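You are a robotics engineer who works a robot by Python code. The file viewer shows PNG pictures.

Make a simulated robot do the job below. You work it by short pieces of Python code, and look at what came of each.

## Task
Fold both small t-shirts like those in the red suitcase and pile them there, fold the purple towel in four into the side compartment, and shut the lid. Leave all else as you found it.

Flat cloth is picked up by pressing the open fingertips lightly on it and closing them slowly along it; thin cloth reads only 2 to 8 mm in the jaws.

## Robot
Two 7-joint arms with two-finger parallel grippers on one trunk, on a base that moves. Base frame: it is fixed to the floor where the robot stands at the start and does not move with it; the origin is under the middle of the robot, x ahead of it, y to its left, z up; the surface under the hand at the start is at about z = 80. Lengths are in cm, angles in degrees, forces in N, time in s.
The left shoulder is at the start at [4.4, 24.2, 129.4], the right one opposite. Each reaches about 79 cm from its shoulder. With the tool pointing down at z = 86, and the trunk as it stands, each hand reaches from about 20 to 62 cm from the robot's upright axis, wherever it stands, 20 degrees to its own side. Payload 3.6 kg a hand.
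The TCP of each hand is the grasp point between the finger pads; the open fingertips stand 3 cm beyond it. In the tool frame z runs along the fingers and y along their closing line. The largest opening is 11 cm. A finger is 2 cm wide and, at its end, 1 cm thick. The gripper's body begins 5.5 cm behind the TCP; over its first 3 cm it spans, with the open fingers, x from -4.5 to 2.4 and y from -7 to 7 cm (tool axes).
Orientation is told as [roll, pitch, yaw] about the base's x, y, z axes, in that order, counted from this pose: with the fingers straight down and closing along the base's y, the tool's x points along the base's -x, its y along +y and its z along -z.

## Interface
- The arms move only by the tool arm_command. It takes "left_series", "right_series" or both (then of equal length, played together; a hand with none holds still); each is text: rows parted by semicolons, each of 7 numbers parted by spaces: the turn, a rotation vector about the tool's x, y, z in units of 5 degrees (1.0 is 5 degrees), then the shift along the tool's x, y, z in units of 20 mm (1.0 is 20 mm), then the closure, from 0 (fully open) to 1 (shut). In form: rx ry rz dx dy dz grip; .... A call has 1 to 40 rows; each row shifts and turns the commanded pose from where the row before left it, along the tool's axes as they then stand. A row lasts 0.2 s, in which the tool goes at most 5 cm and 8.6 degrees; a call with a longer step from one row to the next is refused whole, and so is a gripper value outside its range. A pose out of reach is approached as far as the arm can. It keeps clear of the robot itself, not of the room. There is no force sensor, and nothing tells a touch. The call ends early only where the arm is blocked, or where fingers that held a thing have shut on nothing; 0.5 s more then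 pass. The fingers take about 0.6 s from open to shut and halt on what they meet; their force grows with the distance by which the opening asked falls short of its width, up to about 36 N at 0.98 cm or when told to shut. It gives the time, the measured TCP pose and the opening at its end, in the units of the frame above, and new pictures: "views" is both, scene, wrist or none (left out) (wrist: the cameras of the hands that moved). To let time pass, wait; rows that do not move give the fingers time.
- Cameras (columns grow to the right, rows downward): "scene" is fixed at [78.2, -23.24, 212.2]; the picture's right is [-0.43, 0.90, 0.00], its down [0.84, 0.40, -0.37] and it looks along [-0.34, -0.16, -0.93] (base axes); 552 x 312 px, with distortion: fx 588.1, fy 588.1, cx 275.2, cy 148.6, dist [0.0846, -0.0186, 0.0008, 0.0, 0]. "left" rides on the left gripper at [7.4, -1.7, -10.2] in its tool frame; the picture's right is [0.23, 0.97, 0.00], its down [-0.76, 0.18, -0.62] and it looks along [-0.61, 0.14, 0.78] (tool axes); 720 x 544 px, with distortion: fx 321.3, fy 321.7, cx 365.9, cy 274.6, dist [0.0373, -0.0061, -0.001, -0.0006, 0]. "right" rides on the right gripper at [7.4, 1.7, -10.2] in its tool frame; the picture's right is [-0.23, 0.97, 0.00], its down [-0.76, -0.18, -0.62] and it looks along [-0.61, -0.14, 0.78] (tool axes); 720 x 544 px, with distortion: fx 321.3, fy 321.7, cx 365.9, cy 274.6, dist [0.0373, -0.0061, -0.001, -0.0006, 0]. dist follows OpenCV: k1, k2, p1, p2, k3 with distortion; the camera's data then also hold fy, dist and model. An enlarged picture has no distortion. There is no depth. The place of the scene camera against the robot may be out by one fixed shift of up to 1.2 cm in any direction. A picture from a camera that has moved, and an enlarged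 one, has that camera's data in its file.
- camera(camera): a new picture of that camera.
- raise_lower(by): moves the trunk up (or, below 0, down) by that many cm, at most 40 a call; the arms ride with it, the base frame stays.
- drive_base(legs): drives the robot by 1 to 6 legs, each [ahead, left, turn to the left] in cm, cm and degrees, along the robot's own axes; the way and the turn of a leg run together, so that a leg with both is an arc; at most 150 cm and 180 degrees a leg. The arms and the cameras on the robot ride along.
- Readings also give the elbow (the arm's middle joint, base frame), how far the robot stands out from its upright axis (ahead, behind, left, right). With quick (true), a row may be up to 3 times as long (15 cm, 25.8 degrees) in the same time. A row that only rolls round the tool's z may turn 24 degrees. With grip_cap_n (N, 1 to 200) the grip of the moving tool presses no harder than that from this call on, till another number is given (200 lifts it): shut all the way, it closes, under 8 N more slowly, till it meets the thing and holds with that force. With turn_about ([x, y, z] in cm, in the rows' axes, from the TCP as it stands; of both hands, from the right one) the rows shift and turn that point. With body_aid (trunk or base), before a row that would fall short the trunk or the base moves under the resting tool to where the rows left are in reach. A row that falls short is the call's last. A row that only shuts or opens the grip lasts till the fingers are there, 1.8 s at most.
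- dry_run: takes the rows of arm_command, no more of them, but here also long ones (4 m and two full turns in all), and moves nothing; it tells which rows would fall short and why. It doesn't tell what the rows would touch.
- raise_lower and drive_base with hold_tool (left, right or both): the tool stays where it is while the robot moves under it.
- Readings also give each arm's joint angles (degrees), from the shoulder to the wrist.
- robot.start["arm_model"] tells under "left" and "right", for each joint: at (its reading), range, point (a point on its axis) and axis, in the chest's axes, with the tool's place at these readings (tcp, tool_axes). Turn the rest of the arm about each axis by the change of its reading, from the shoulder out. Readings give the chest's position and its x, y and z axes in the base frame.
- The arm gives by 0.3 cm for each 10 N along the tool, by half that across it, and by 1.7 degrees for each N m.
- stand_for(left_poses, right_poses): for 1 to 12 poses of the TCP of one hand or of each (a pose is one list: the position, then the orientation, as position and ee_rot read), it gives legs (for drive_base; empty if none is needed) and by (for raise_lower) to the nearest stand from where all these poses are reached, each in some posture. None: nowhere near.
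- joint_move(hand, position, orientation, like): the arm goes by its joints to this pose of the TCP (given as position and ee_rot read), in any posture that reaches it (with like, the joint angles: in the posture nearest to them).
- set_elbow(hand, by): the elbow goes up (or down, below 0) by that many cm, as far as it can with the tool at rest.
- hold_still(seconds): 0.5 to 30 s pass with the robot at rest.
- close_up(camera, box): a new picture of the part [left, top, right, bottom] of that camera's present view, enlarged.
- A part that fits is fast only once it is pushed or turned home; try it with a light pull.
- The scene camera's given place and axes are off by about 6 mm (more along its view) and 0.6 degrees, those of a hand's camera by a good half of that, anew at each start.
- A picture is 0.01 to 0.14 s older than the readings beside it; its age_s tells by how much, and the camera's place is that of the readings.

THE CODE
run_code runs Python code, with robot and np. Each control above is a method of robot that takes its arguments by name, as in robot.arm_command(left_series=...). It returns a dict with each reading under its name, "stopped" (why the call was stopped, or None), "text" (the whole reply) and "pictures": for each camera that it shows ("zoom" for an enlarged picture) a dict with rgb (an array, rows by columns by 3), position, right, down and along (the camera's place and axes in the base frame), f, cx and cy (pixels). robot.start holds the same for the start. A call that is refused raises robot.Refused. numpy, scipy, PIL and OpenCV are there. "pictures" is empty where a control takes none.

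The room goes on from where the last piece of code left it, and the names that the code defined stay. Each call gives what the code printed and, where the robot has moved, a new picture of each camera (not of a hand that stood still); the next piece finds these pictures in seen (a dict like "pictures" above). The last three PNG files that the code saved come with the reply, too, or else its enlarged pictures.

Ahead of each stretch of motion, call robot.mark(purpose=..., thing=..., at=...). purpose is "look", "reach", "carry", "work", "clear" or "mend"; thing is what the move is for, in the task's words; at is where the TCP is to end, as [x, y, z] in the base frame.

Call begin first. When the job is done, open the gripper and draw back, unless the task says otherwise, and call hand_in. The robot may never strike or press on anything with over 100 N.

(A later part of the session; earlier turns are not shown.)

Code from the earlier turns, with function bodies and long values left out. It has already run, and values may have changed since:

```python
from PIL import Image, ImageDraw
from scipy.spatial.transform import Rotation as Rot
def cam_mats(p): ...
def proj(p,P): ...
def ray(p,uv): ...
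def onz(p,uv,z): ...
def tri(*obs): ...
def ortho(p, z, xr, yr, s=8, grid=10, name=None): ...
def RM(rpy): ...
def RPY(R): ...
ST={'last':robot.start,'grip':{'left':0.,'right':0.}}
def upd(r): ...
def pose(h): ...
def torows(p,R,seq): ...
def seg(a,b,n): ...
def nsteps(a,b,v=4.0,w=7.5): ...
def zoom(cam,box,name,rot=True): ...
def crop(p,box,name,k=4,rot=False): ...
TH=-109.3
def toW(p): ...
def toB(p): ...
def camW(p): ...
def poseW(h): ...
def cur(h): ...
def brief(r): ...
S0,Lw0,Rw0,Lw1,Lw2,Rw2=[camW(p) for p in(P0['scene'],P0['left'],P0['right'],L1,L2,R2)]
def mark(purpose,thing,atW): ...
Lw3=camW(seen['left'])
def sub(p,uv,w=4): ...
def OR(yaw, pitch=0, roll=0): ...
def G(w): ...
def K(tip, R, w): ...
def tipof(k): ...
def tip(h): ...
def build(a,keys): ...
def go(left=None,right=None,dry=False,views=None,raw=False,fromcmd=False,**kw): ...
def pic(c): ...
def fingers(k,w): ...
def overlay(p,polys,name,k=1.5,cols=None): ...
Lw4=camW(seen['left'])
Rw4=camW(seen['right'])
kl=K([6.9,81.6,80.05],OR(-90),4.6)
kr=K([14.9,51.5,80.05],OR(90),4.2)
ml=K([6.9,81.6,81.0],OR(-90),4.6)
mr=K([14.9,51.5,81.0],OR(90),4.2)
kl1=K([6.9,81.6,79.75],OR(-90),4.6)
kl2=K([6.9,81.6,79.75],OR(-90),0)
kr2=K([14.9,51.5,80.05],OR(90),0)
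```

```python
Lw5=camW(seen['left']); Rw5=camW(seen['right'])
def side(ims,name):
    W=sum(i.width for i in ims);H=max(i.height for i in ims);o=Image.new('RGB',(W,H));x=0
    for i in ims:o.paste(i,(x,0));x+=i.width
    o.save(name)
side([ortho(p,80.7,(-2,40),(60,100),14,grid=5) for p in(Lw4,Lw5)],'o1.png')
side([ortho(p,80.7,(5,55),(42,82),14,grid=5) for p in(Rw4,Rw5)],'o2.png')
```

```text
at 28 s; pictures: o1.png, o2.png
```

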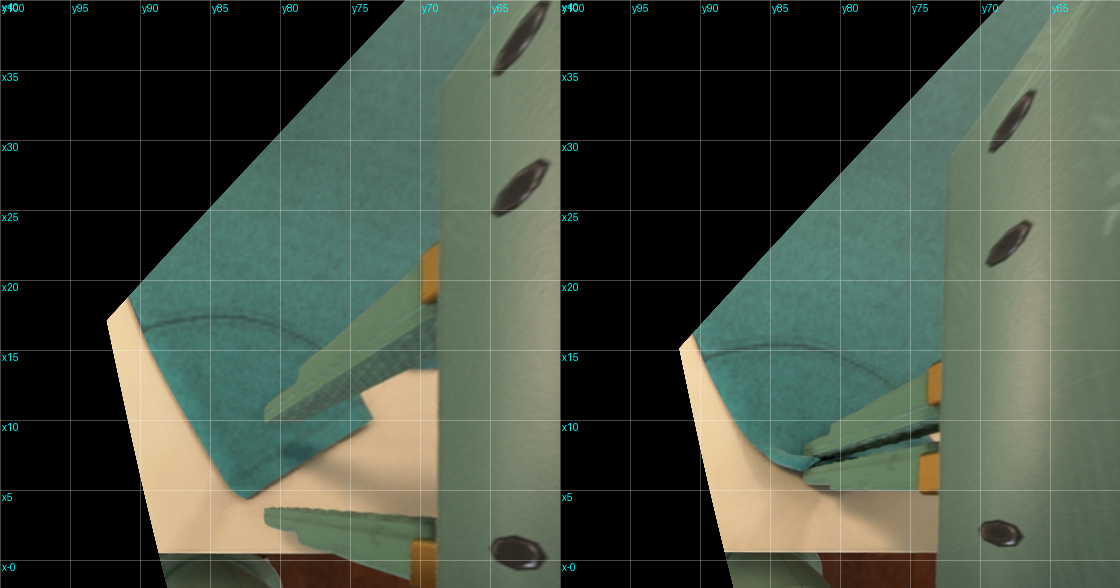

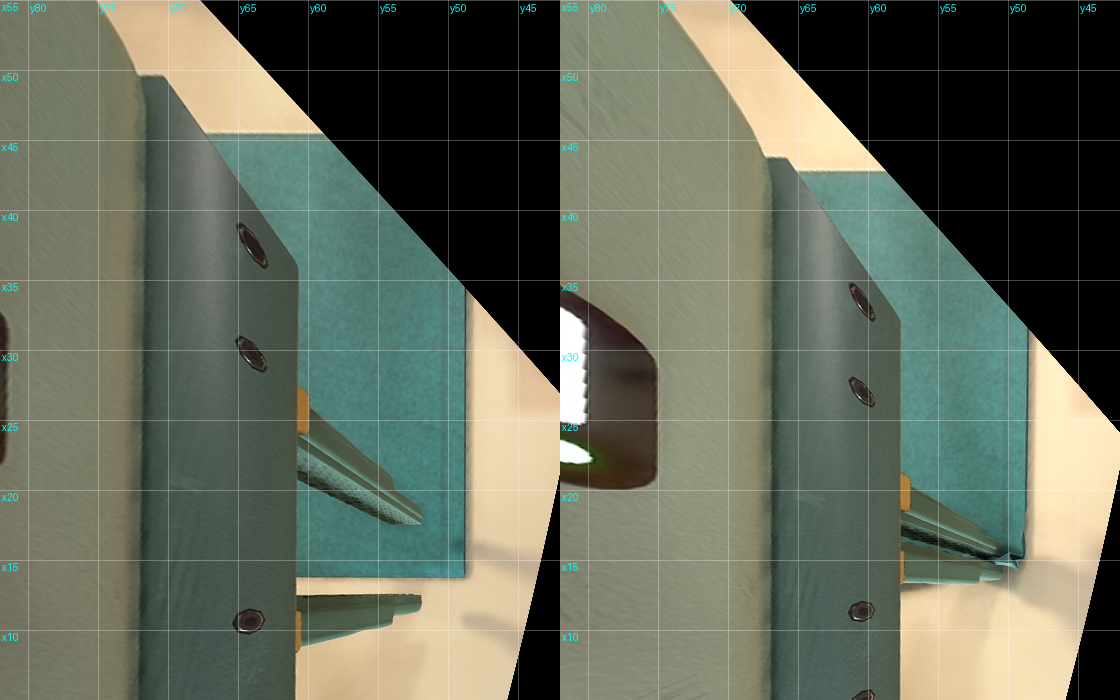

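```python
def arc(p0,p1,hgt,R_a,R_b,n,w=0):
    p0=np.array(p0,float);p1=np.array(p1,float);rv=Rot.from_matrix(R_a.T@R_b).as_rotvec();out=[]
    for k in range(1,n+1):
        t=k/n; s=(1-np.cos(np.pi*t))/2
        p=p0+(p1-p0)*s; p[2]+=hgt*np.sin(np.pi*t)
        out.append(K(p,R_a@Rot.from_rotvec(rv*t).as_matrix(),w))
    return out
al=cur('left');ar=cur('right')
D=7
l1=K([7,81.7,80.1],OR(-90),0); r1=K([14.9,51.5,80.45],OR(90),0)
l2=K([7-D,81.7,81.0],OR(-90),0); r2=K([14.9-D,51.5,81.2],OR(90),0)
sl=[l1]+seg(l1,l2,5); sr=[r1]+seg(r1,r2,5)
fl=arc(tipof(l2),[24,81.7,81.9],8.5,OR(-90),OR(-90,25),14); fr=arc(tipof(r2),[16.4,51.5,82.0],3.0,OR(90),OR(90,35),14)
go(left=sl+fl,right=sr+fr,raw=True,dry=True)
```

```text
20 rows: left hand would fall short: row 6 (row 6: joint 4 at its end (1 is at the shoulder); short by 1.2 cm and 0.0 degrees; another posture of the arm reaches the last pose; with body_aid the robot looks for a place from which the rows are in reach)
at 28 s; pictures: scene
```

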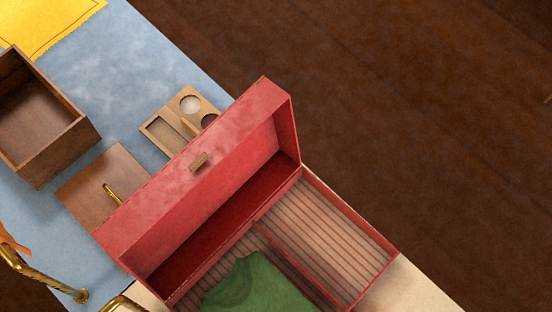

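```python
D=5
l2=K([7-D,81.7,81.0],OR(-90),0); r2=K([14.9-D,51.5,81.2],OR(90),0)
sl=[l1]+seg(l1,l2,4); sr=[r1]+seg(r1,r2,4)
fl=arc(tipof(l2),[26,81.7,81.9],8.5,OR(-90),OR(-90,22),14); fr=arc(tipof(r2),[18.4,51.5,82.0],3.0,OR(90),OR(90,35),14)
t=go(left=sl+fl,right=sr+fr,raw=True,dry=True)
if 'every row' in t:
    mark('work','teal small t-shirt',fl[-1][0])
    r=go(left=sl+fl,right=sr+fr,raw=True)
```

```text
19 rows: every row is in reach
t 33.6 stopped None
  left [27.17 81.59 84.6 ] [-22.    0.1 -90.1] w 0.32 elb [ 11.  98. 107.] q [106.0, 18.2, -101.7, 57.4, 152.0, -120.2, -7.8]
  right [20.26 51.41 84.1 ] [34.1  0.  90. ] w 0.35 elb [  7.  35. 102.] q [95.4, 20.0, -85.2, 63.4, 163.8, -147.5, 14.2]
  base [-32.8  69.4] -2.7 chest [-23.   68.7 107.4] lean 15.5 out [72.0, 28.0, 38.0, 39.0] trunk [-18.8, 57.5]
  >> ["left joints allow a turn about the tool's z of: [190.0, -190.0]", "right joints allow a turn about the tool's z of: [0.0, 0.0]"]
   left tip [26.05 81.59 81.82] err [ 0.05 -0.11 -0.08]
   right tip [18.57 51.41 81.62] err [ 0.17 -0.09 -0.38]
at 34 s; pictures: scene, right, left
```

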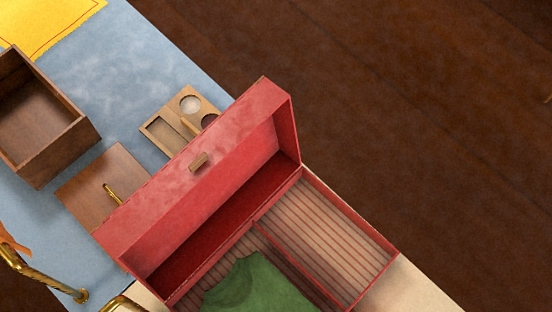

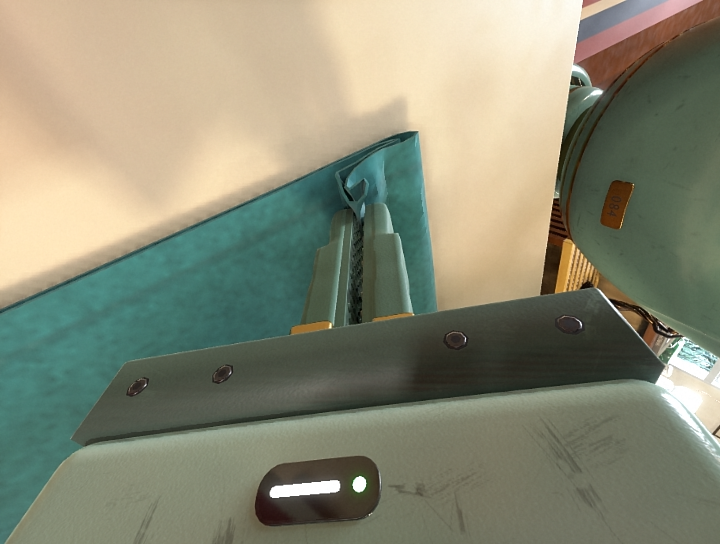

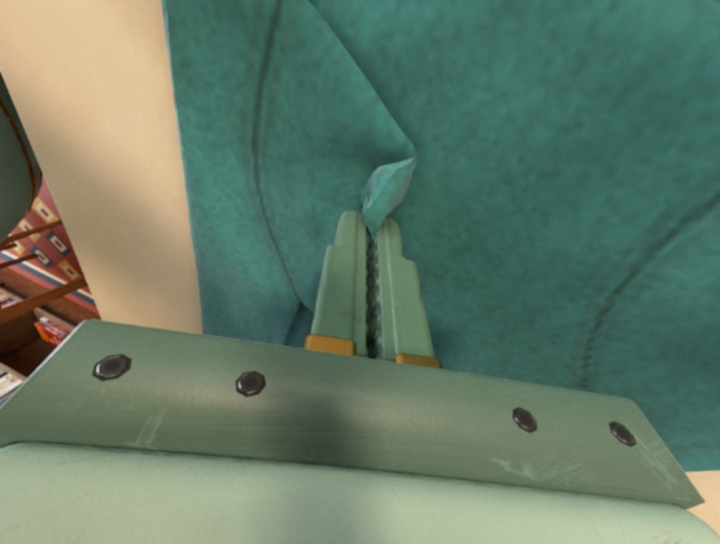

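```python
Lw6=camW(seen['left']); Rw6=camW(seen['right'])
side([ortho(Lw6,81,(0,55),(65,100),14,grid=5),ortho(Rw6,81,(0,55),(42,77),14,grid=5)],'o1.png')
```

```text
at 34 s; pictures: o1.png
```

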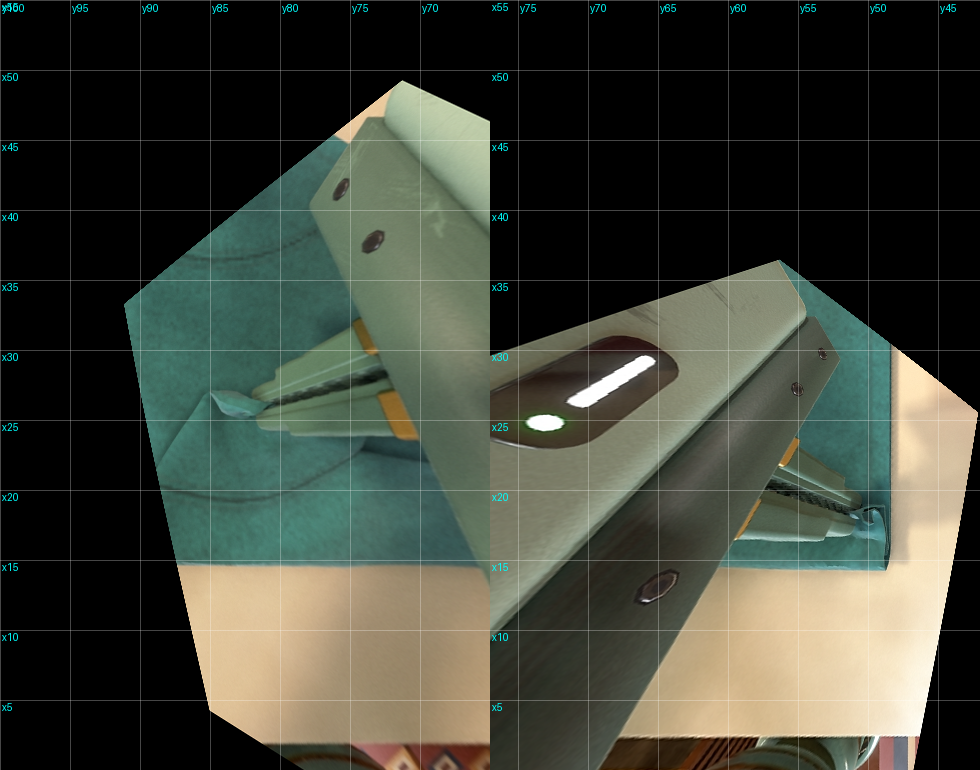

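```python
print('plate',tri((Lw4,(19,283)),(Rw6,(618,204))))
c,v=ray(Rw6,[(562,190),(564,160),(570,235),(600,275),(660,320),(590,110),(630,65)])
for d in v: print((c+d*(68.8-c[1])/d[1]).round(1))
tl=tip('left');tr=tip('right')
def rel(t,R,up,w): return K(t-up*R[:,2],R,w)
Rl=OR(-90,22);Rr=OR(90,33)
kl=[(K(tl+[0,0,.1],Rl,1.6),1),(K(tl+[1.6,0,2.2],Rl,3.0),2),(K([31,82,96],OR(-90,0),4.6),5)]
kr=[(K(tr+[0,0,.3],Rr,1.6),1),(K(tr+[1.9,0,2.4],Rr,3.0),2),(K([27,52,96],OR(90,0),4.2),5)]
t=go(left=kl,right=kr,dry=True)
if 'every row' in t:
    mark('clear','teal small t-shirt',kl[-1][0][0])
    r=go(left=kl,right=kr)
```

```text
plate (array([-16.54552639,  68.31203735,  77.98122914]), [0.01, 0.01])
[-17.8  68.8  70.6]
[-26.4  68.8  65.6]
[-8.9 68.8 77.2]
[-4.3 68.8 82.8]
[-1.8 68.8 88.6]
[-47.9  68.8  57.1]
[-77.9  68.8  49.1]
8 rows: right hand would fall short: row 2, 3 (row 2: joint 5 at its end (1 is at the shoulder); short by 1.3 cm and 0.0 degrees; another posture of the arm reaches the last pose; with body_aid the robot looks for a place from which the rows are in reach)
at 34 s; pictures: scene
```

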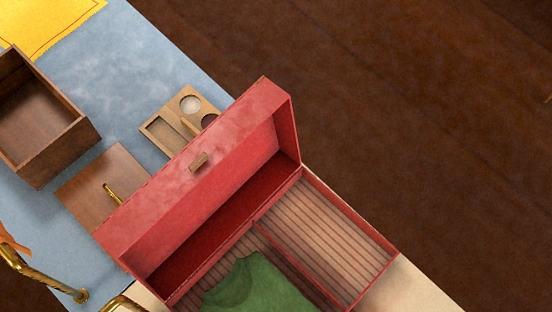

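```python
kr=[(K(tr+[0,0,.3],OR(90,31),1.6),1),(K(tr+[1.9,0,2.4],OR(90,22),3.0),2),(K([27,52,96],OR(90,0),4.2),5)]
t=go(left=kl,right=kr,dry=True)
if 'every row' in t:
    mark('clear','teal small t-shirt',kl[-1][0][0])
    r=go(left=kl,right=kr)
    Lw7=pic('left');Rw7=pic('right')
    side([ortho(Lw7,81,(0,65),(45,100),10,grid=5),ortho(Rw7,81,(0,65),(35,90),10,grid=5)],'o1.png')
```

```text
8 rows: every row is in reach
t 36.1 stopped None
  left [31.   82.1  99.01] [  0.1  -0.1 -89.8] w 4.61 elb [  9. 101. 115.] q [121.0, 23.7, -96.0, 67.9, 142.5, -117.4, -3.3]
  right [27.09 52.11 99.14] [ 1.3  0.1 90. ] w 4.16 elb [  7.  33. 110.] q [110.8, 22.9, -77.3, 73.3, 142.1, -135.5, 9.0]
  base [-32.8  69.4] -2.7 chest [-23.   68.7 107.4] lean 15.5 out [68.0, 28.0, 41.0, 41.0] trunk [-18.8, 57.5]
  >> ["left joints allow a turn about the tool's z of: [200.0, -200.0]", "right joints allow a turn about the tool's z of: [200.0, -200.0]"]
   left tip [31.   82.09 96.01] err [0.   0.09 0.01]
   right tip [27.02 52.11 96.14] err [0.02 0.11 0.14]
at 36 s; pictures: scene, right, left, o1.png
```

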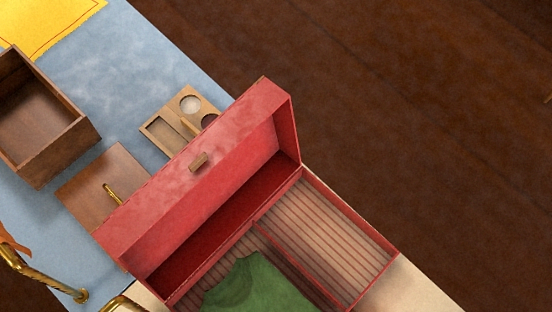

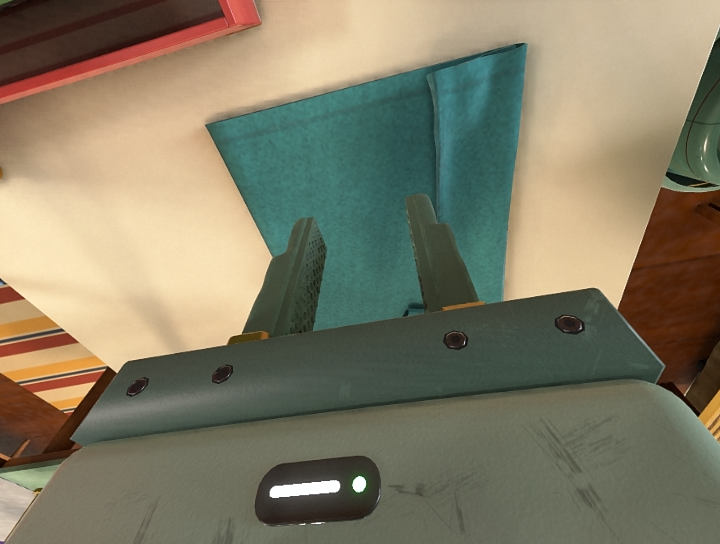

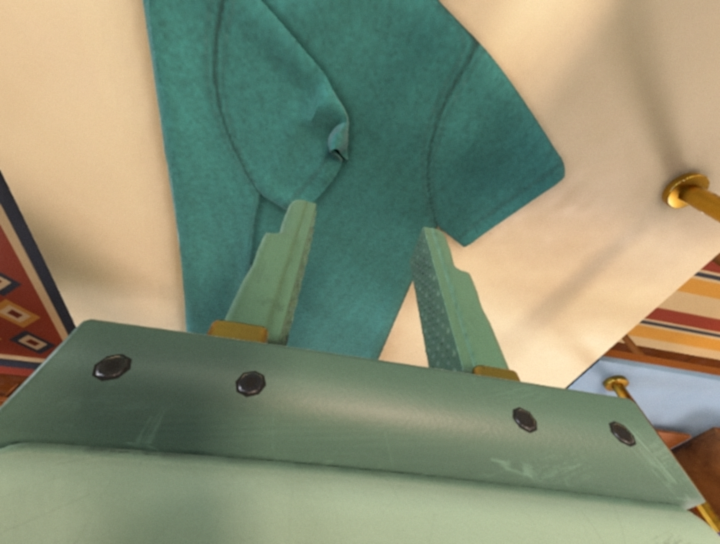

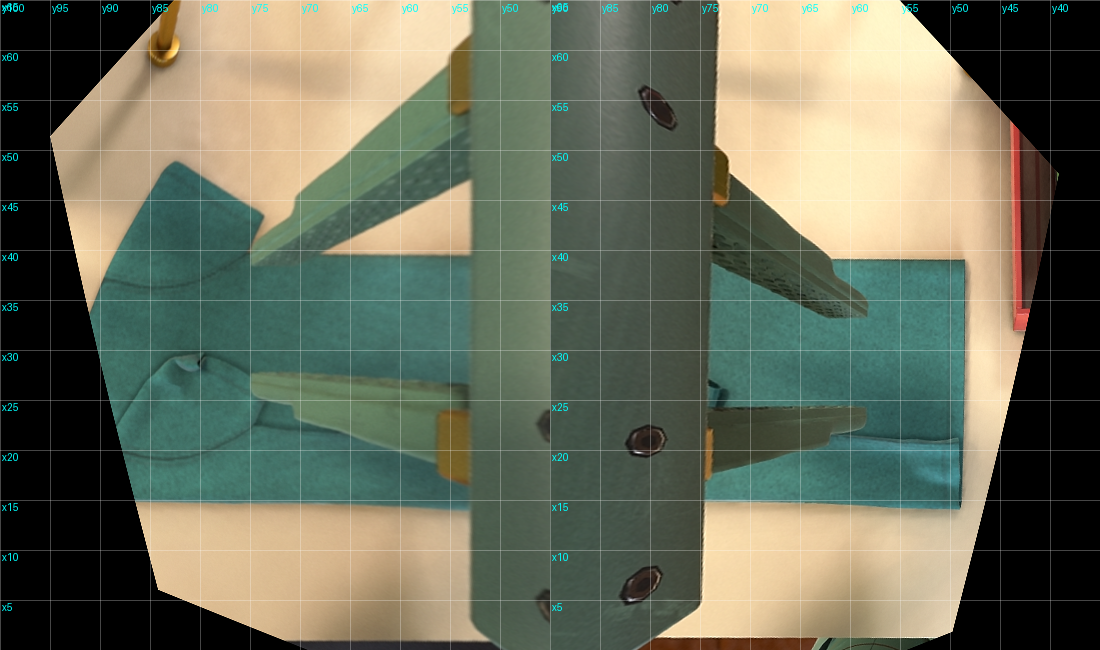

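```python
mark('reach','teal small t-shirt',[41,81,99])
r=upd(robot.drive_base(legs=[[10.5,-3.5,2.7]])); brief(r)
Lw8=pic('left');Rw8=pic('right')
side([ortho(Lw8,80.7,(10,65),(60,100),14,grid=5),ortho(Rw8,80.7,(10,65),(35,75),14,grid=5)],'o1.png')
for x in (45.5,46.5,47.5):
    go(left=[(K([x,81.7,84],OR(-90),4.6),None),(K([x,81.7,79.8],OR(-90),4.6),2)],right=[(K([38.2,51.3,84],OR(90),4.2),None),(K([38.2,51.3,80],OR(90),4.2),2)],dry=True)
```

```text
t 38.4 stopped None
  left [40.45 81.25 99.  ] [  0.1  -0.1 -87.1] w 4.61 elb [ 18.  99. 115.] q [121.0, 23.6, -96.0, 67.8, 142.5, -117.4, -3.3]
  right [37.99 51.09 99.15] [ 1.3  0.1 92.7] w 4.16 elb [ 18.  32. 110.] q [110.9, 22.9, -77.3, 73.3, 142.3, -135.5, 9.0]
  base [-22.7  65.6] -0.1 chest [-12.8  65.3 107.4] lean 15.5 out [68.0, 32.0, 41.0, 41.0] trunk [-18.8, 57.5]
6 rows: every row is in reach
6 rows: every row is in reach
6 rows: every row is in reach
at 38 s; pictures: scene, right, left, o1.png
```

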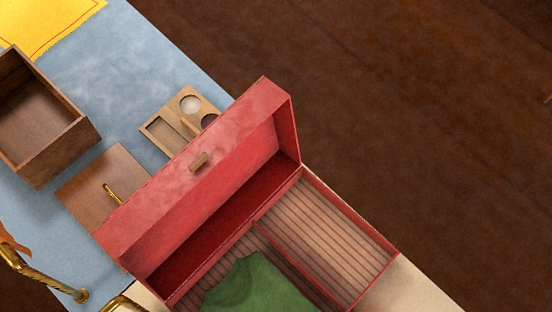

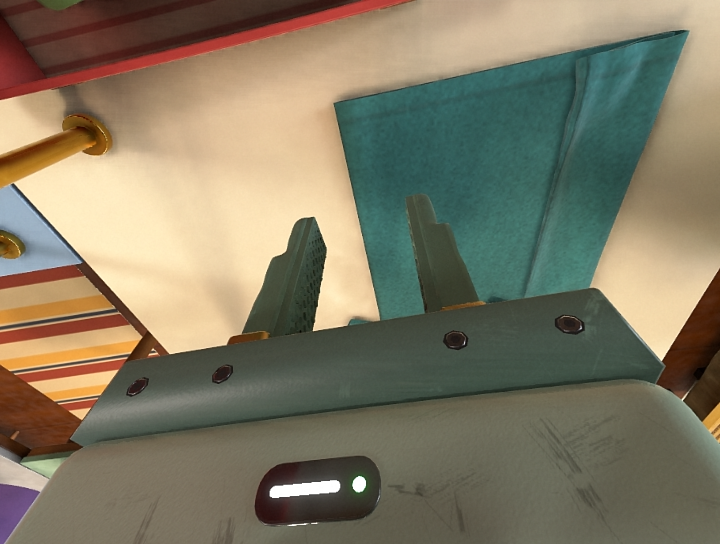

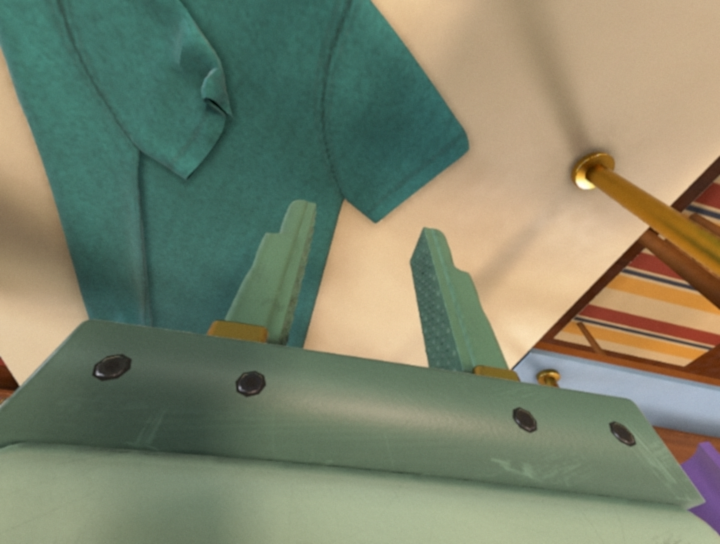

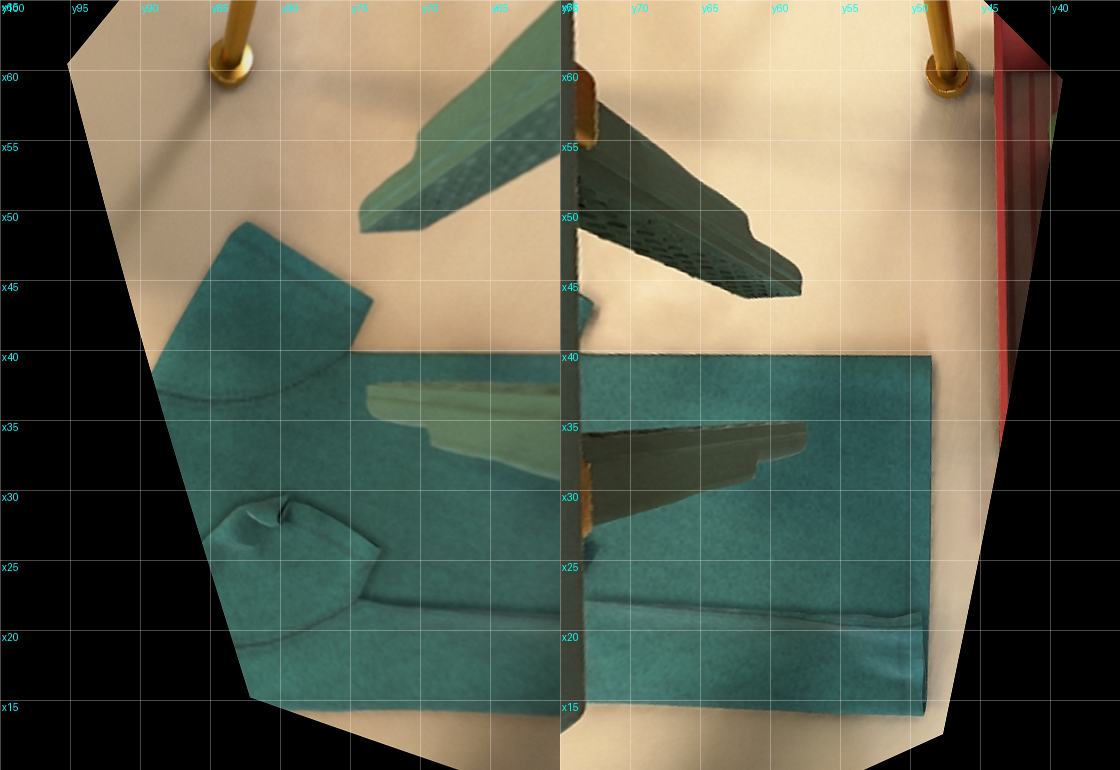

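```python
ZL,ZR=79.85,80.15
kl=[(K([47.6,81.6,82.5],OR(-90),4.1),4),(K([47.6,81.6,80.8],OR(-90),4.1),1),(K([47.6,81.6,ZL],OR(-90),4.1),2),(K([45.7,81.6,ZL],OR(-90),0),8),(K([45.7,81.6,ZL],OR(-90),0),1)]
kr=[(K([38.45,51.3,82.5],OR(90),3.8),4),(K([38.45,51.3,81],OR(90),3.8),1),(K([38.45,51.3,ZR],OR(90),3.8),2),(K([36.7,51.3,ZR],OR(90),0),8),(K([36.7,51.3,ZR],OR(90),0),1)]
mark('reach','teal small t-shirt',kl[-1][0][0])
r=go(left=kl,right=kr)
for ll,lr in[(-15,-30),(-20,-30),(-10,-25)]:
    fl=arc([45.7,81.6,80.2],[18.9,81.6,82.5],9.5,OR(-90),OR(-90,ll),15); fr=arc([36.7,51.3,80.5],[27.5,51.3,82.0],3.2,OR(90),OR(90,lr),15)
    go(left=fl,right=fr,raw=True,dry=True)
```

```text
t 42.0 stopped None
  left [45.6  81.64 83.11] [  0.1   0.  -90. ] w 0.32 elb [ 20.  95. 105.] q [102.4, 15.2, -94.5, 47.8, 122.7, -101.2, -25.7]
  right [36.66 51.37 83.42] [-0.2 -0.1 89.9] w 0.58 elb [ 17.  30. 100.] q [90.2, 26.1, -74.6, 82.6, 115.2, -118.6, 3.8]
  base [-22.7  65.6] -0.1 chest [-12.9  65.4 107.4] lean 15.5 out [74.0, 32.0, 36.0, 43.0] trunk [-18.8, 57.5]
  >> ["left joints allow a turn about the tool's z of: [150.0, -210.0]", "right joints allow a turn about the tool's z of: [200.0, -190.0]"]
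   left tip [45.6  81.64 80.11] err [-0.1   0.04  0.26]
   right tip [36.67 51.38 80.42] err [-0.03  0.08  0.27]
15 rows: every row is in reach
15 rows: every row is in reach
15 rows: every row is in reach
at 42 s; pictures: scene, right, left
```

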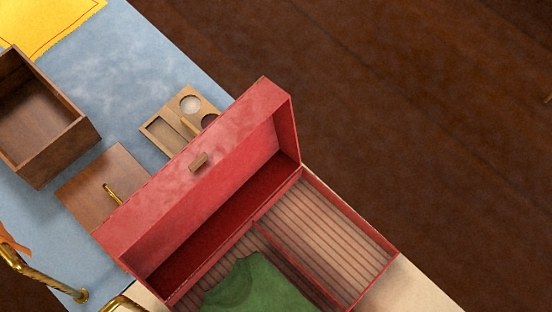

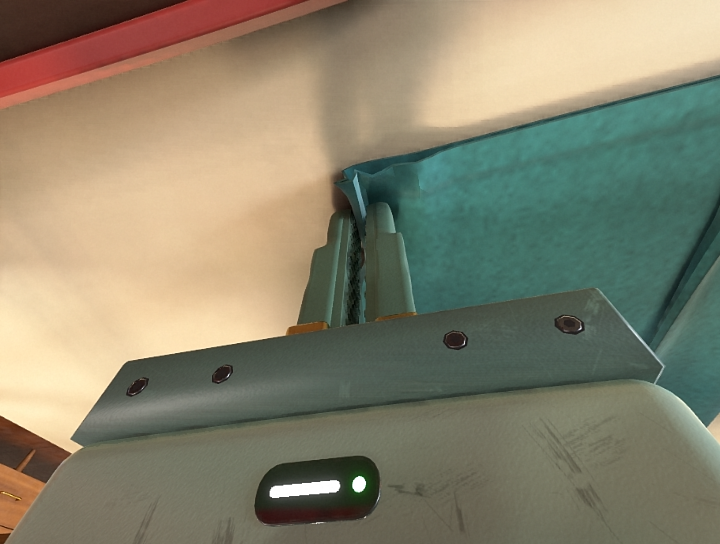

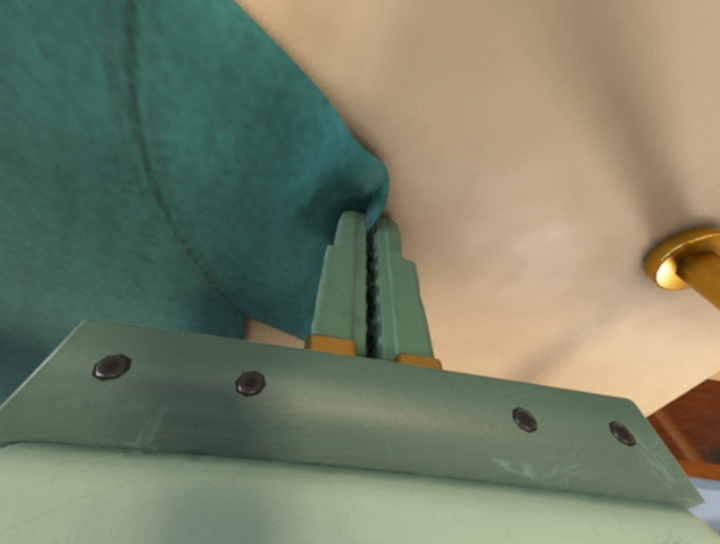

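```python
fl=arc([45.7,81.6,80.2],[18.7,81.6,82.5],9.5,OR(-90),OR(-90,-20),15); fr=arc([36.7,51.3,80.5],[27.3,51.3,82.0],3.2,OR(90),OR(90,-30),15)
mark('work','teal small t-shirt',fl[-1][0])
r=go(left=fl,right=fr,raw=True)
Lw=pic('left');Rw=pic('right')
side([ortho(Lw,81.3,(0,45),(65,100),14,grid=5),ortho(Rw,81.2,(0,45),(42,77),14,grid=5)],'o1.png')
```

```text
t 46.0 stopped None
  left [18.04 81.56 86.07] [ 18.9   0.  -90.1] w 0.32 elb [ 13. 110. 110.] q [114.9, 45.7, -107.1, 143.8, 96.6, -98.1, 40.9]
  right [25.75 51.23 84.38] [-29.9  -0.   90.1] w 0.34 elb [12. 23. 98.] q [83.5, 41.4, -79.9, 132.2, 84.1, -117.4, 34.1]
  base [-22.7  65.6] -0.1 chest [-12.9  65.4 107.4] lean 15.5 out [51.0, 32.0, 51.0, 49.0] trunk [-18.8, 57.5]
  >> ['left hand out of reach, approached as far as the arm can: row 15 (row 15: joint 4 at its end (1 is at the shoulder); short by 1.0 cm and 1.0 degrees)', "left joints allow a turn about the tool's z of: [210.0, -130.0]", "right joints allow a turn about the tool's z of: [140.0, -210.0]"]
   left tip [19.01 81.55 83.23] err [ 0.31 -0.05  0.73]
   right tip [27.24 51.23 81.78] err [-0.06 -0.07 -0.22]
at 46 s; pictures: scene, right, left, o1.png
```

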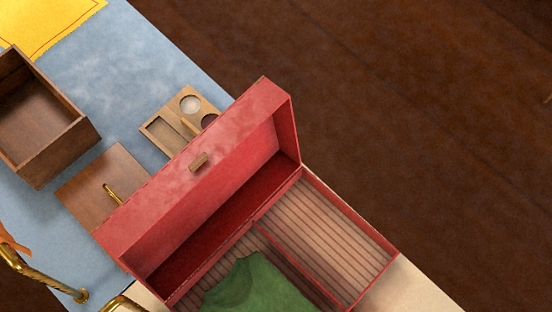

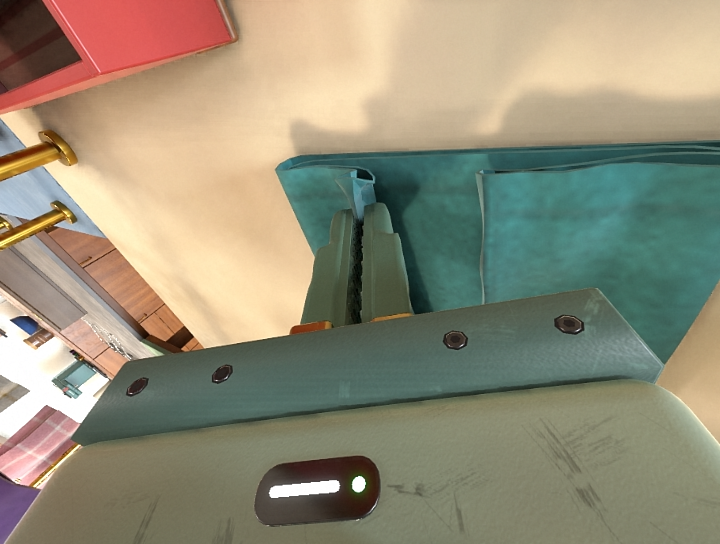

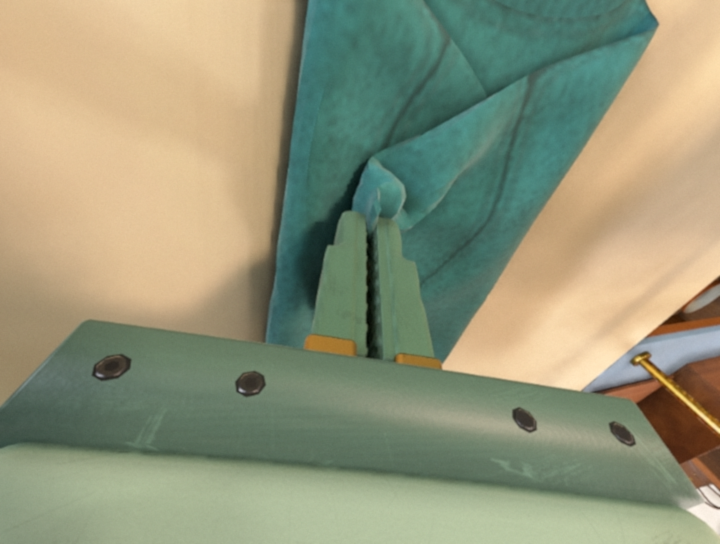

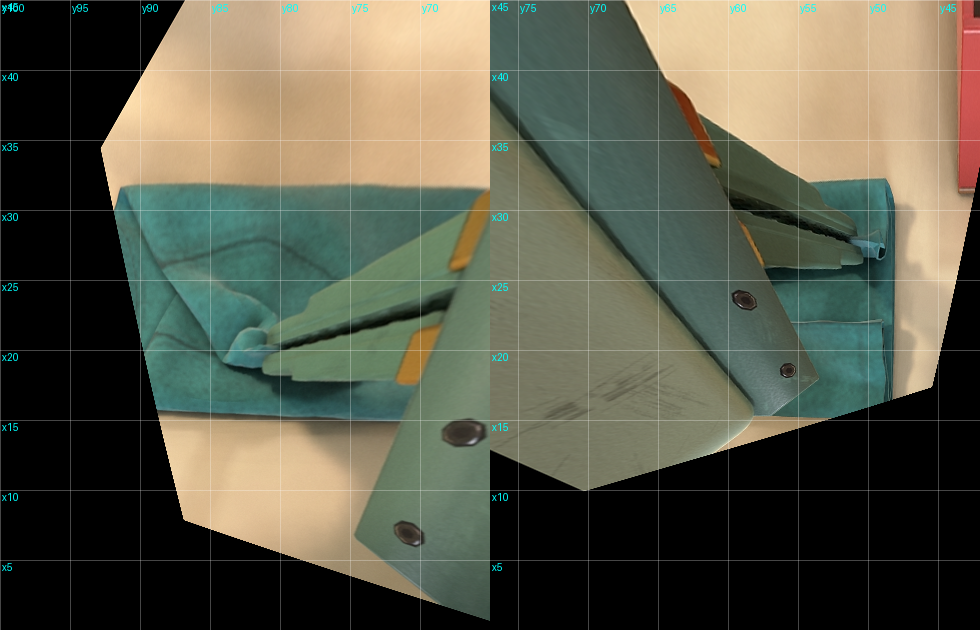

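```python
tl=tip('left');tr=tip('right')
kl=[(K(tl+[0,0,0],OR(-90,-17),1.6),1),(K(tl+[-1.2,0,1.8],OR(-90,-10),3.0),2),(K([24,76,96],OR(-90,0),4.0),5)]
kr=[(K(tr+[0,0,.3],OR(90,-30),1.6),1),(K(tr+[-1.9,0,2.4],OR(90,-26),3.0),2),(K([19,48,94],OR(60,-15),4.0),5)]
t=go(left=kl,right=kr,dry=True)
if 'every row' in t:
    mark('clear','teal small t-shirt',kl[-1][0][0])
    r=go(left=kl,right=kr)
    Lw=pic('left');Rw=pic('right')
    side([ortho(Lw,81,(0,50),(42,100),10,grid=5),ortho(Rw,81,(0,50),(42,100),10,grid=5)],'o1.png')
```

```text
8 rows: every row is in reach
t 49.0 stopped None
  left [23.99 76.02 99.03] [ -0.2  -0.1 -89.7] w 4.13 elb [ 15. 103. 118.] q [130.5, 31.8, -98.8, 110.4, 145.1, -105.6, 20.3]
  right [18.34 48.06 96.87] [-13.3  -7.3  60.8] w 3.86 elb [ 11.  20. 111.] q [114.8, 48.8, -79.8, 138.7, 132.5, -119.5, 70.1]
  base [-22.7  65.6] -0.1 chest [-12.9  65.4 107.4] lean 15.5 out [52.0, 32.0, 44.0, 52.0] trunk [-18.8, 57.5]
  >> ["left joints allow a turn about the tool's z of: [230.0, -190.0]", "right joints allow a turn about the tool's z of: [130.0, -270.0]"]
   left tip [23.98 76.02 96.03] err [-0.02  0.02  0.03]
   right tip [19.12 48.05 93.97] err [ 0.12  0.05 -0.03]
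at 49 s; pictures: scene, right, left, o1.png
```

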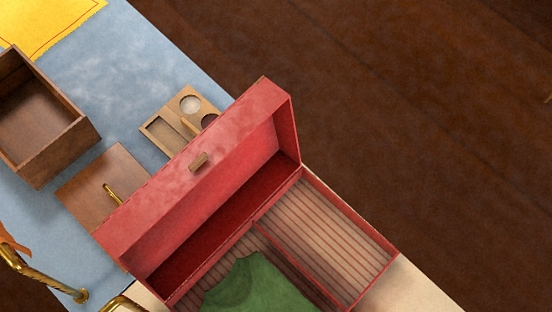

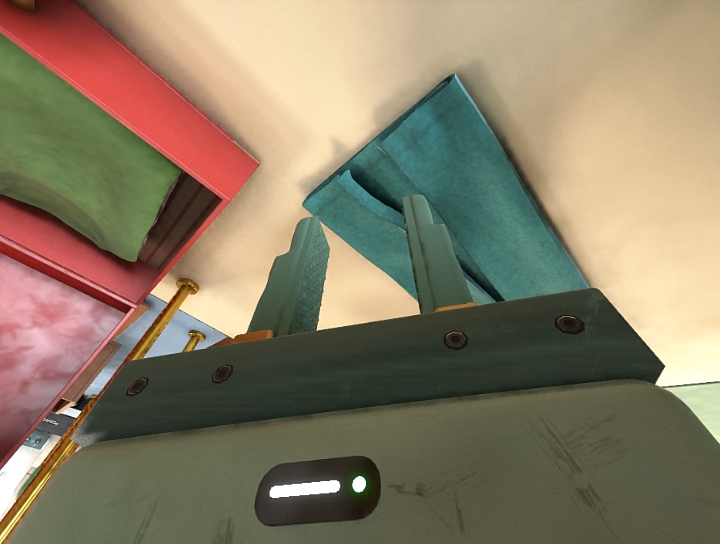

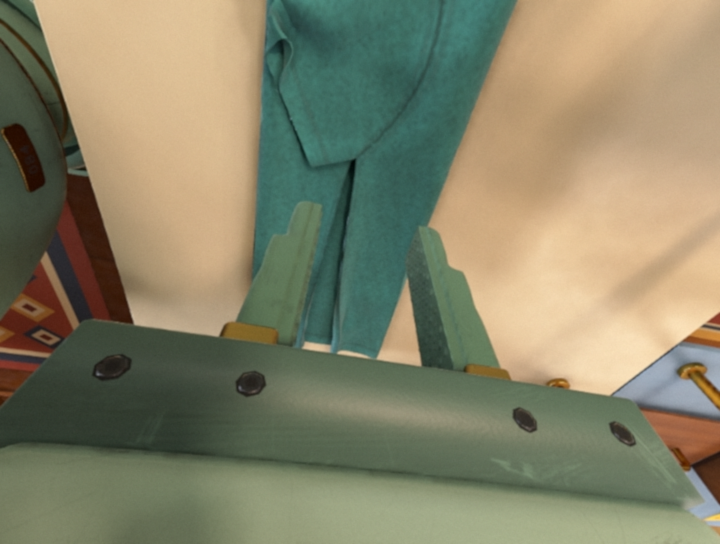

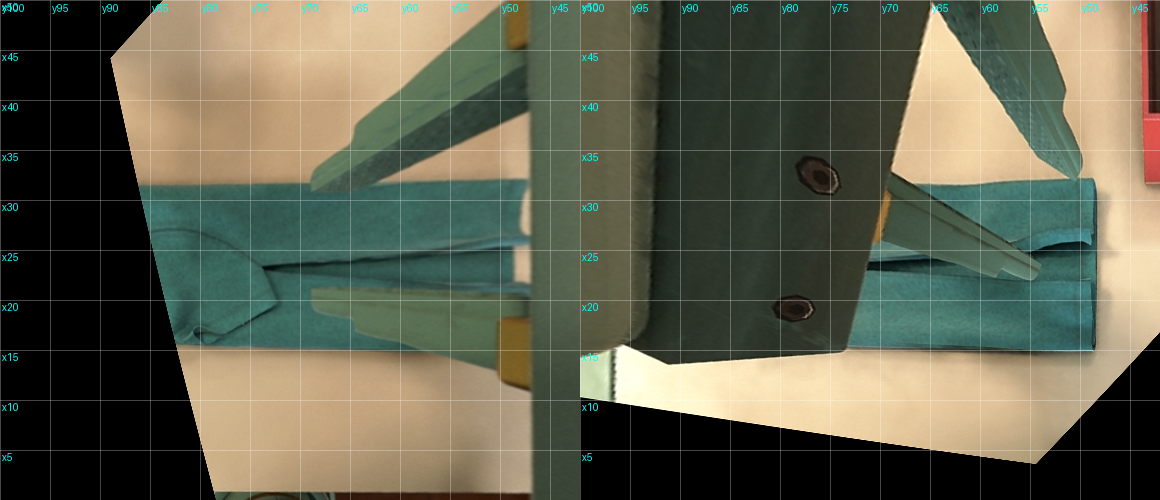

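```python
print('feet',onz(Rw2,[(297,102),(565,12)],0))
def baseW():
    b=ST['last']['robot x, y, heading']; p=toW([b[0],b[1],0]); return np.array([p[0],p[1],b[2]-TH])
def virt(seq,B2,dz=0):
    B=baseW(); Rz=Rot.from_euler('z',B[2]-B2[2],degrees=True).as_matrix()
    return [(Rz@(p-np.array([B2[0],B2[1],dz]))+np.array([B[0],B[1],0]),Rz@R,g) for p,R,g in seq]
def vdry(sl,sr,B2,nlead=8):
    a=cur('left');b=cur('right')
    kw={}
    if sl is not None: sl=virt(sl,B2); kw['left']=seg(a,sl[0],nlead)+sl[1:]
    if sr is not None: sr=virt(sr,B2); kw['right']=seg(b,sr[0],nlead)+sr[1:]
    print(B2,end=' '); return go(raw=True,dry=True,**kw)
def hemfold(ll,lr,roll=-25):
    sl=[K([29,50.3,90],OR(-179,ll),4),K([29,50.3,84],OR(-179,ll),4),K([29,50.3,80],OR(-179,ll),4),K([29,52,80],OR(-179,ll),0)]
    sr=[K([18.3,50.3,90],OR(0,lr),4),K([18.3,50.3,84],OR(0,lr),4),K([18.3,50.3,80],OR(0,lr),4),K([18.3,52,80],OR(0,lr),0)]
    sl+=arc([29,52,80.3],[29,88,83],13,OR(-179,ll),OR(-179,ll,roll),18)
    sr+=arc([18.3,52,80.3],[18.3,88,83],13,OR(0,lr),OR(0,lr,roll),18)
    return sl,sr
for ll,lr in[(5,-10),(10,-10),(10,-15)]:
    print('lean',ll,lr)
    for B2 in[baseW().round(1),(-29,66,0),(-26,70,-15),(-26,75,-25)]:
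        vdry(*hemfold(ll,lr),B2)
```

```text
feet [[ 5.56317947  4.61944053  0.        ]
 [ 6.37408864 94.99233918  0.        ]]
lean 5 -10
[-22.7  65.6  -0.1] 29 rows: right hand would fall short: row 24, 25, 26, 27, 28, 29 (row 24: joint 2 at its end (1 is at the shoulder); short by 2.8 cm and 2.0 degrees; no clear posture reaches the last pose from here; it does with the base 0.0 cm ahead and 20.0 to the left and the trunk moved by -15.0; with body_aid the robot looks for a place from which the rows are in reach)
(-29, 66, 0) 29 rows: left hand would fall short: row 8, 9, 10, 11, 12 (row 8: joint 2 at its end (1 is at the shoulder); short by 3.3 cm and 10.0 degrees; another posture of the arm reaches the last pose; with body_aid the robot looks for a place from which the rows are in reach)
right hand would fall short: row 24, 25, 26, 27, 28, 29 (row 24: joint 2 at its end (1 is at the shoulder); short by 2.9 cm and 1.0 degrees; no clear posture reaches the last pose from here; it does with the base 14.1 cm ahead and 14.1 to the left; with body_aid the robot looks for a place from which the rows are in reach)
(-26, 70, -15) 29 rows: right hand would fall short: row 22, 23, 24, 25, 26, 27, 28, 29 (row 22: joint 2 at its end (1 is at the shoulder); short by 2.0 cm and 1.0 degrees; no clear posture reaches the last pose from here; it does with the base 0.0 cm ahead and 20.0 to the left; with body_aid the robot looks for a place from which the rows are in reach)
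(-26, 75, -25) 29 rows: right hand would fall short: row 21, 22, 23, 24, 25, 26, 27, 28, 29 (row 21: joint 2 at its end (1 is at the shoulder); short by 0.5 cm and 0.0 degrees; no clear posture reaches the last pose from here; it does with the base 0.0 cm ahead and 20.0 to the left; with body_aid the robot looks for a place from which the rows are in reach)
lean 10 -10
[-22.7  65.6  -0.1] 29 rows: left hand would fall short: row 10 (row 10: joint 2 at its end (1 is at the shoulder); short by 1.9 cm and 0.0 degrees; another posture of the arm reaches the last pose; with body_aid the robot looks for a place from which the rows are in reach)
right hand would fall short: row 24, 25, 26, 27, 28, 29 (row 24: joint 2 at its end (1 is at the shoulder); short by 2.8 cm and 2.0 degrees; no clear posture reaches the last pose from here; it does with the base 0.0 cm ahead and 20.0 to the left and the trunk moved by -15.0; with body_aid the robot looks for a place from which the rows are in reach)
(-29, 66, 0) 29 rows: left hand would fall short: row 7, 8, 9, 10, 11, 12, 13, 14 (row 7: joint 2 at its end (1 is at the shoulder); short by 0.7 cm and 2.0 degrees; another posture of the arm reaches the last pose; with body_aid the robot looks for a place from which the rows are in reach)
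right hand would fall short: row 24, 25, 26, 27, 28, 29 (row 24: joint 2 at its end (1 is at the shoulder); short by 2.9 cm and 1.0 degrees; no clear posture reaches the last pose from here; it does with the base 14.1 cm ahead and 14.1 to the left; with body_aid the robot looks for a place from which the rows are in reach)
(-26, 70, -15) 29 rows: right hand would fall short: row 22, 23, 24, 25, 26, 27, 28, 29 (row 22: joint 2 at its end (1 is at the shoulder); short by 2.0 cm and 1.0 degrees; no clear posture reaches the last pose from here; it does with the base 0.0 cm ahead and 20.0 to the left; with body_aid the robot looks for a place from which the rows are in reach)
(-26, 75, -25) 29 rows: right hand would fall short: row 21, 22, 23, 24, 25, 26, 27, 28, 29 (row 21: joint 2 at its end (1 is at the shoulder); short by 0.5 cm and 0.0 degrees; no clear posture reaches the last pose from here; it does with the base 0.0 cm ahead and 20.0 to the left; with body_aid the robot looks for a place from which the rows are in reach)
lean 10 -15
[-22.7  65.6  -0.1] 29 rows: left hand would fall short: row 10 (row 10: joint 2 at its end (1 is at the shoulder); short by 1.9 cm and 0.0 degrees; another posture of the arm reaches the last pose; with body_aid the robot looks for a place from which the rows are in reach)
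right hand would fall short: row 24, 25, 26, 27, 28, 29 (row 24: joint 2 at its end (1 is at the shoulder); short by 2.8 cm and 1.0 degrees; no clear posture reaches the last pose from here; it does with the base 0.0 cm ahead and 20.0 to the left; with body_aid the robot looks for a place from which the rows are in reach)
(-29, 66, 0) 29 rows: left hand would fall short: row 7, 8, 9, 10, 11, 12, 13, 14 (row 7: joint 2 at its end (1 is at the shoulder); short by 0.7 cm and 2.0 degrees; another posture of the arm reaches the last pose; with body_aid the robot looks for a place from which the rows are in reach)
right hand would fall short: row 24, 25, 26, 27, 28, 29 (row 24: joint 2 at its end (1 is at the shoulder); short by 2.4 cm and 1.0 degrees; no clear posture reaches the last pose from here; it does with the base 14.1 cm ahead and 14.1 to the left; with body_aid the robot looks for a place from which the rows are in reach)
(-26, 70, -15) 29 rows: right hand would fall short: row 22, 23, 24, 25, 26, 27, 28, 29 (row 22: joint 2 at its end (1 is at the shoulder); short by 1.6 cm and 1.0 degrees; no clear posture reaches the last pose from here; it does with the base 0.0 cm ahead and 20.0 to the left; with body_aid the robot looks for a place from which the rows are in reach)
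(-26, 75, -25) 29 rows: right hand would fall short: row 22, 23, 24, 25, 26, 27, 28, 29 (row 22: joint 2 at its end (1 is at the shoulder); short by 2.9 cm and 1.0 degrees; no clear posture reaches the last pose from here; it does with the base 0.0 cm ahead and 20.0 to the left and the trunk moved by 15.0; with body_aid the robot looks for a place from which the rows are in reach)
at 49 s; pictures: scene
```

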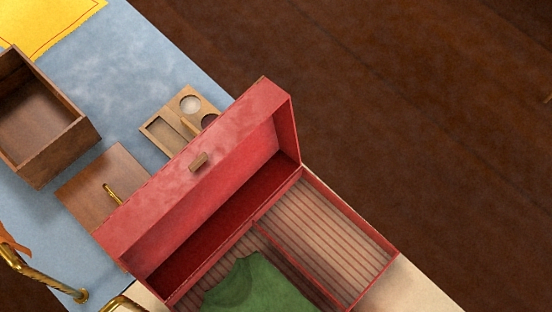

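```python
RL=OR(-179,4); RR=OR(0,-11)
kl=[(K([31,60,93],OR(-145,3),4),7),(K([29,50,87],RL,4),5),(K([29,50,83.5],RL,4),2)]
kr=[(K([17.5,48,91],OR(22,-13),4),7),(K([18.2,50,87],RR,4),5),(K([18.2,50,83.5],RR,4),2)]
t=go(left=kl+[(K([29,50,79.8],RL,4),2)],right=kr+[(K([18.2,50,80.3],RR,4),2)],dry=True)
if 'every row' in t:
    mark('reach','teal small t-shirt',kl[-1][0][0])
    r=go(left=kl,right=kr)
def show_land(hs=('left','right'),z=80.8):
    for h,n in(('left','c1.png'),('right','c2.png')):
        if h not in hs: continue
        p=pic(h);k=cur(h); f=fingers(k,ST['last'][h+'_grip_width']); f2=f.copy(); f2[:,:,2]=z
        overlay(p,[*f,*f2],n,k=1.25,cols=[(255,255,0)]*2+[(255,0,0)]*2)
show_land()
```

```text
16 rows: every row is in reach
t 52.3 stopped None
  left [29.25 50.   86.5 ] [  -0.2   -3.8 -179.1] w 4.13 elb [ 17.  76. 104.] q [98.6, -21.1, -80.8, 47.5, 120.6, -117.8, -71.3]
  right [17.61 49.94 86.51] [  0.2 -10.7   0.1] w 3.86 elb [ 13.  21. 107.] q [105.9, 45.3, -94.5, 138.8, 109.8, -105.9, 127.3]
  base [-22.7  65.6] -0.1 chest [-12.9  65.4 107.4] lean 15.5 out [62.0, 32.0, 31.0, 51.0] trunk [-18.8, 57.5]
  >> ["left joints allow a turn about the tool's z of: [100.0, -260.0]", "right joints allow a turn about the tool's z of: [50.0, -330.0]"]
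   left tip [29.05 50.   83.51] err [0.05 0.   0.01]
   right tip [18.17 49.95 83.56] err [-0.03 -0.05  0.06]
at 52 s; pictures: scene, right, left, c1.png, c2.png
```

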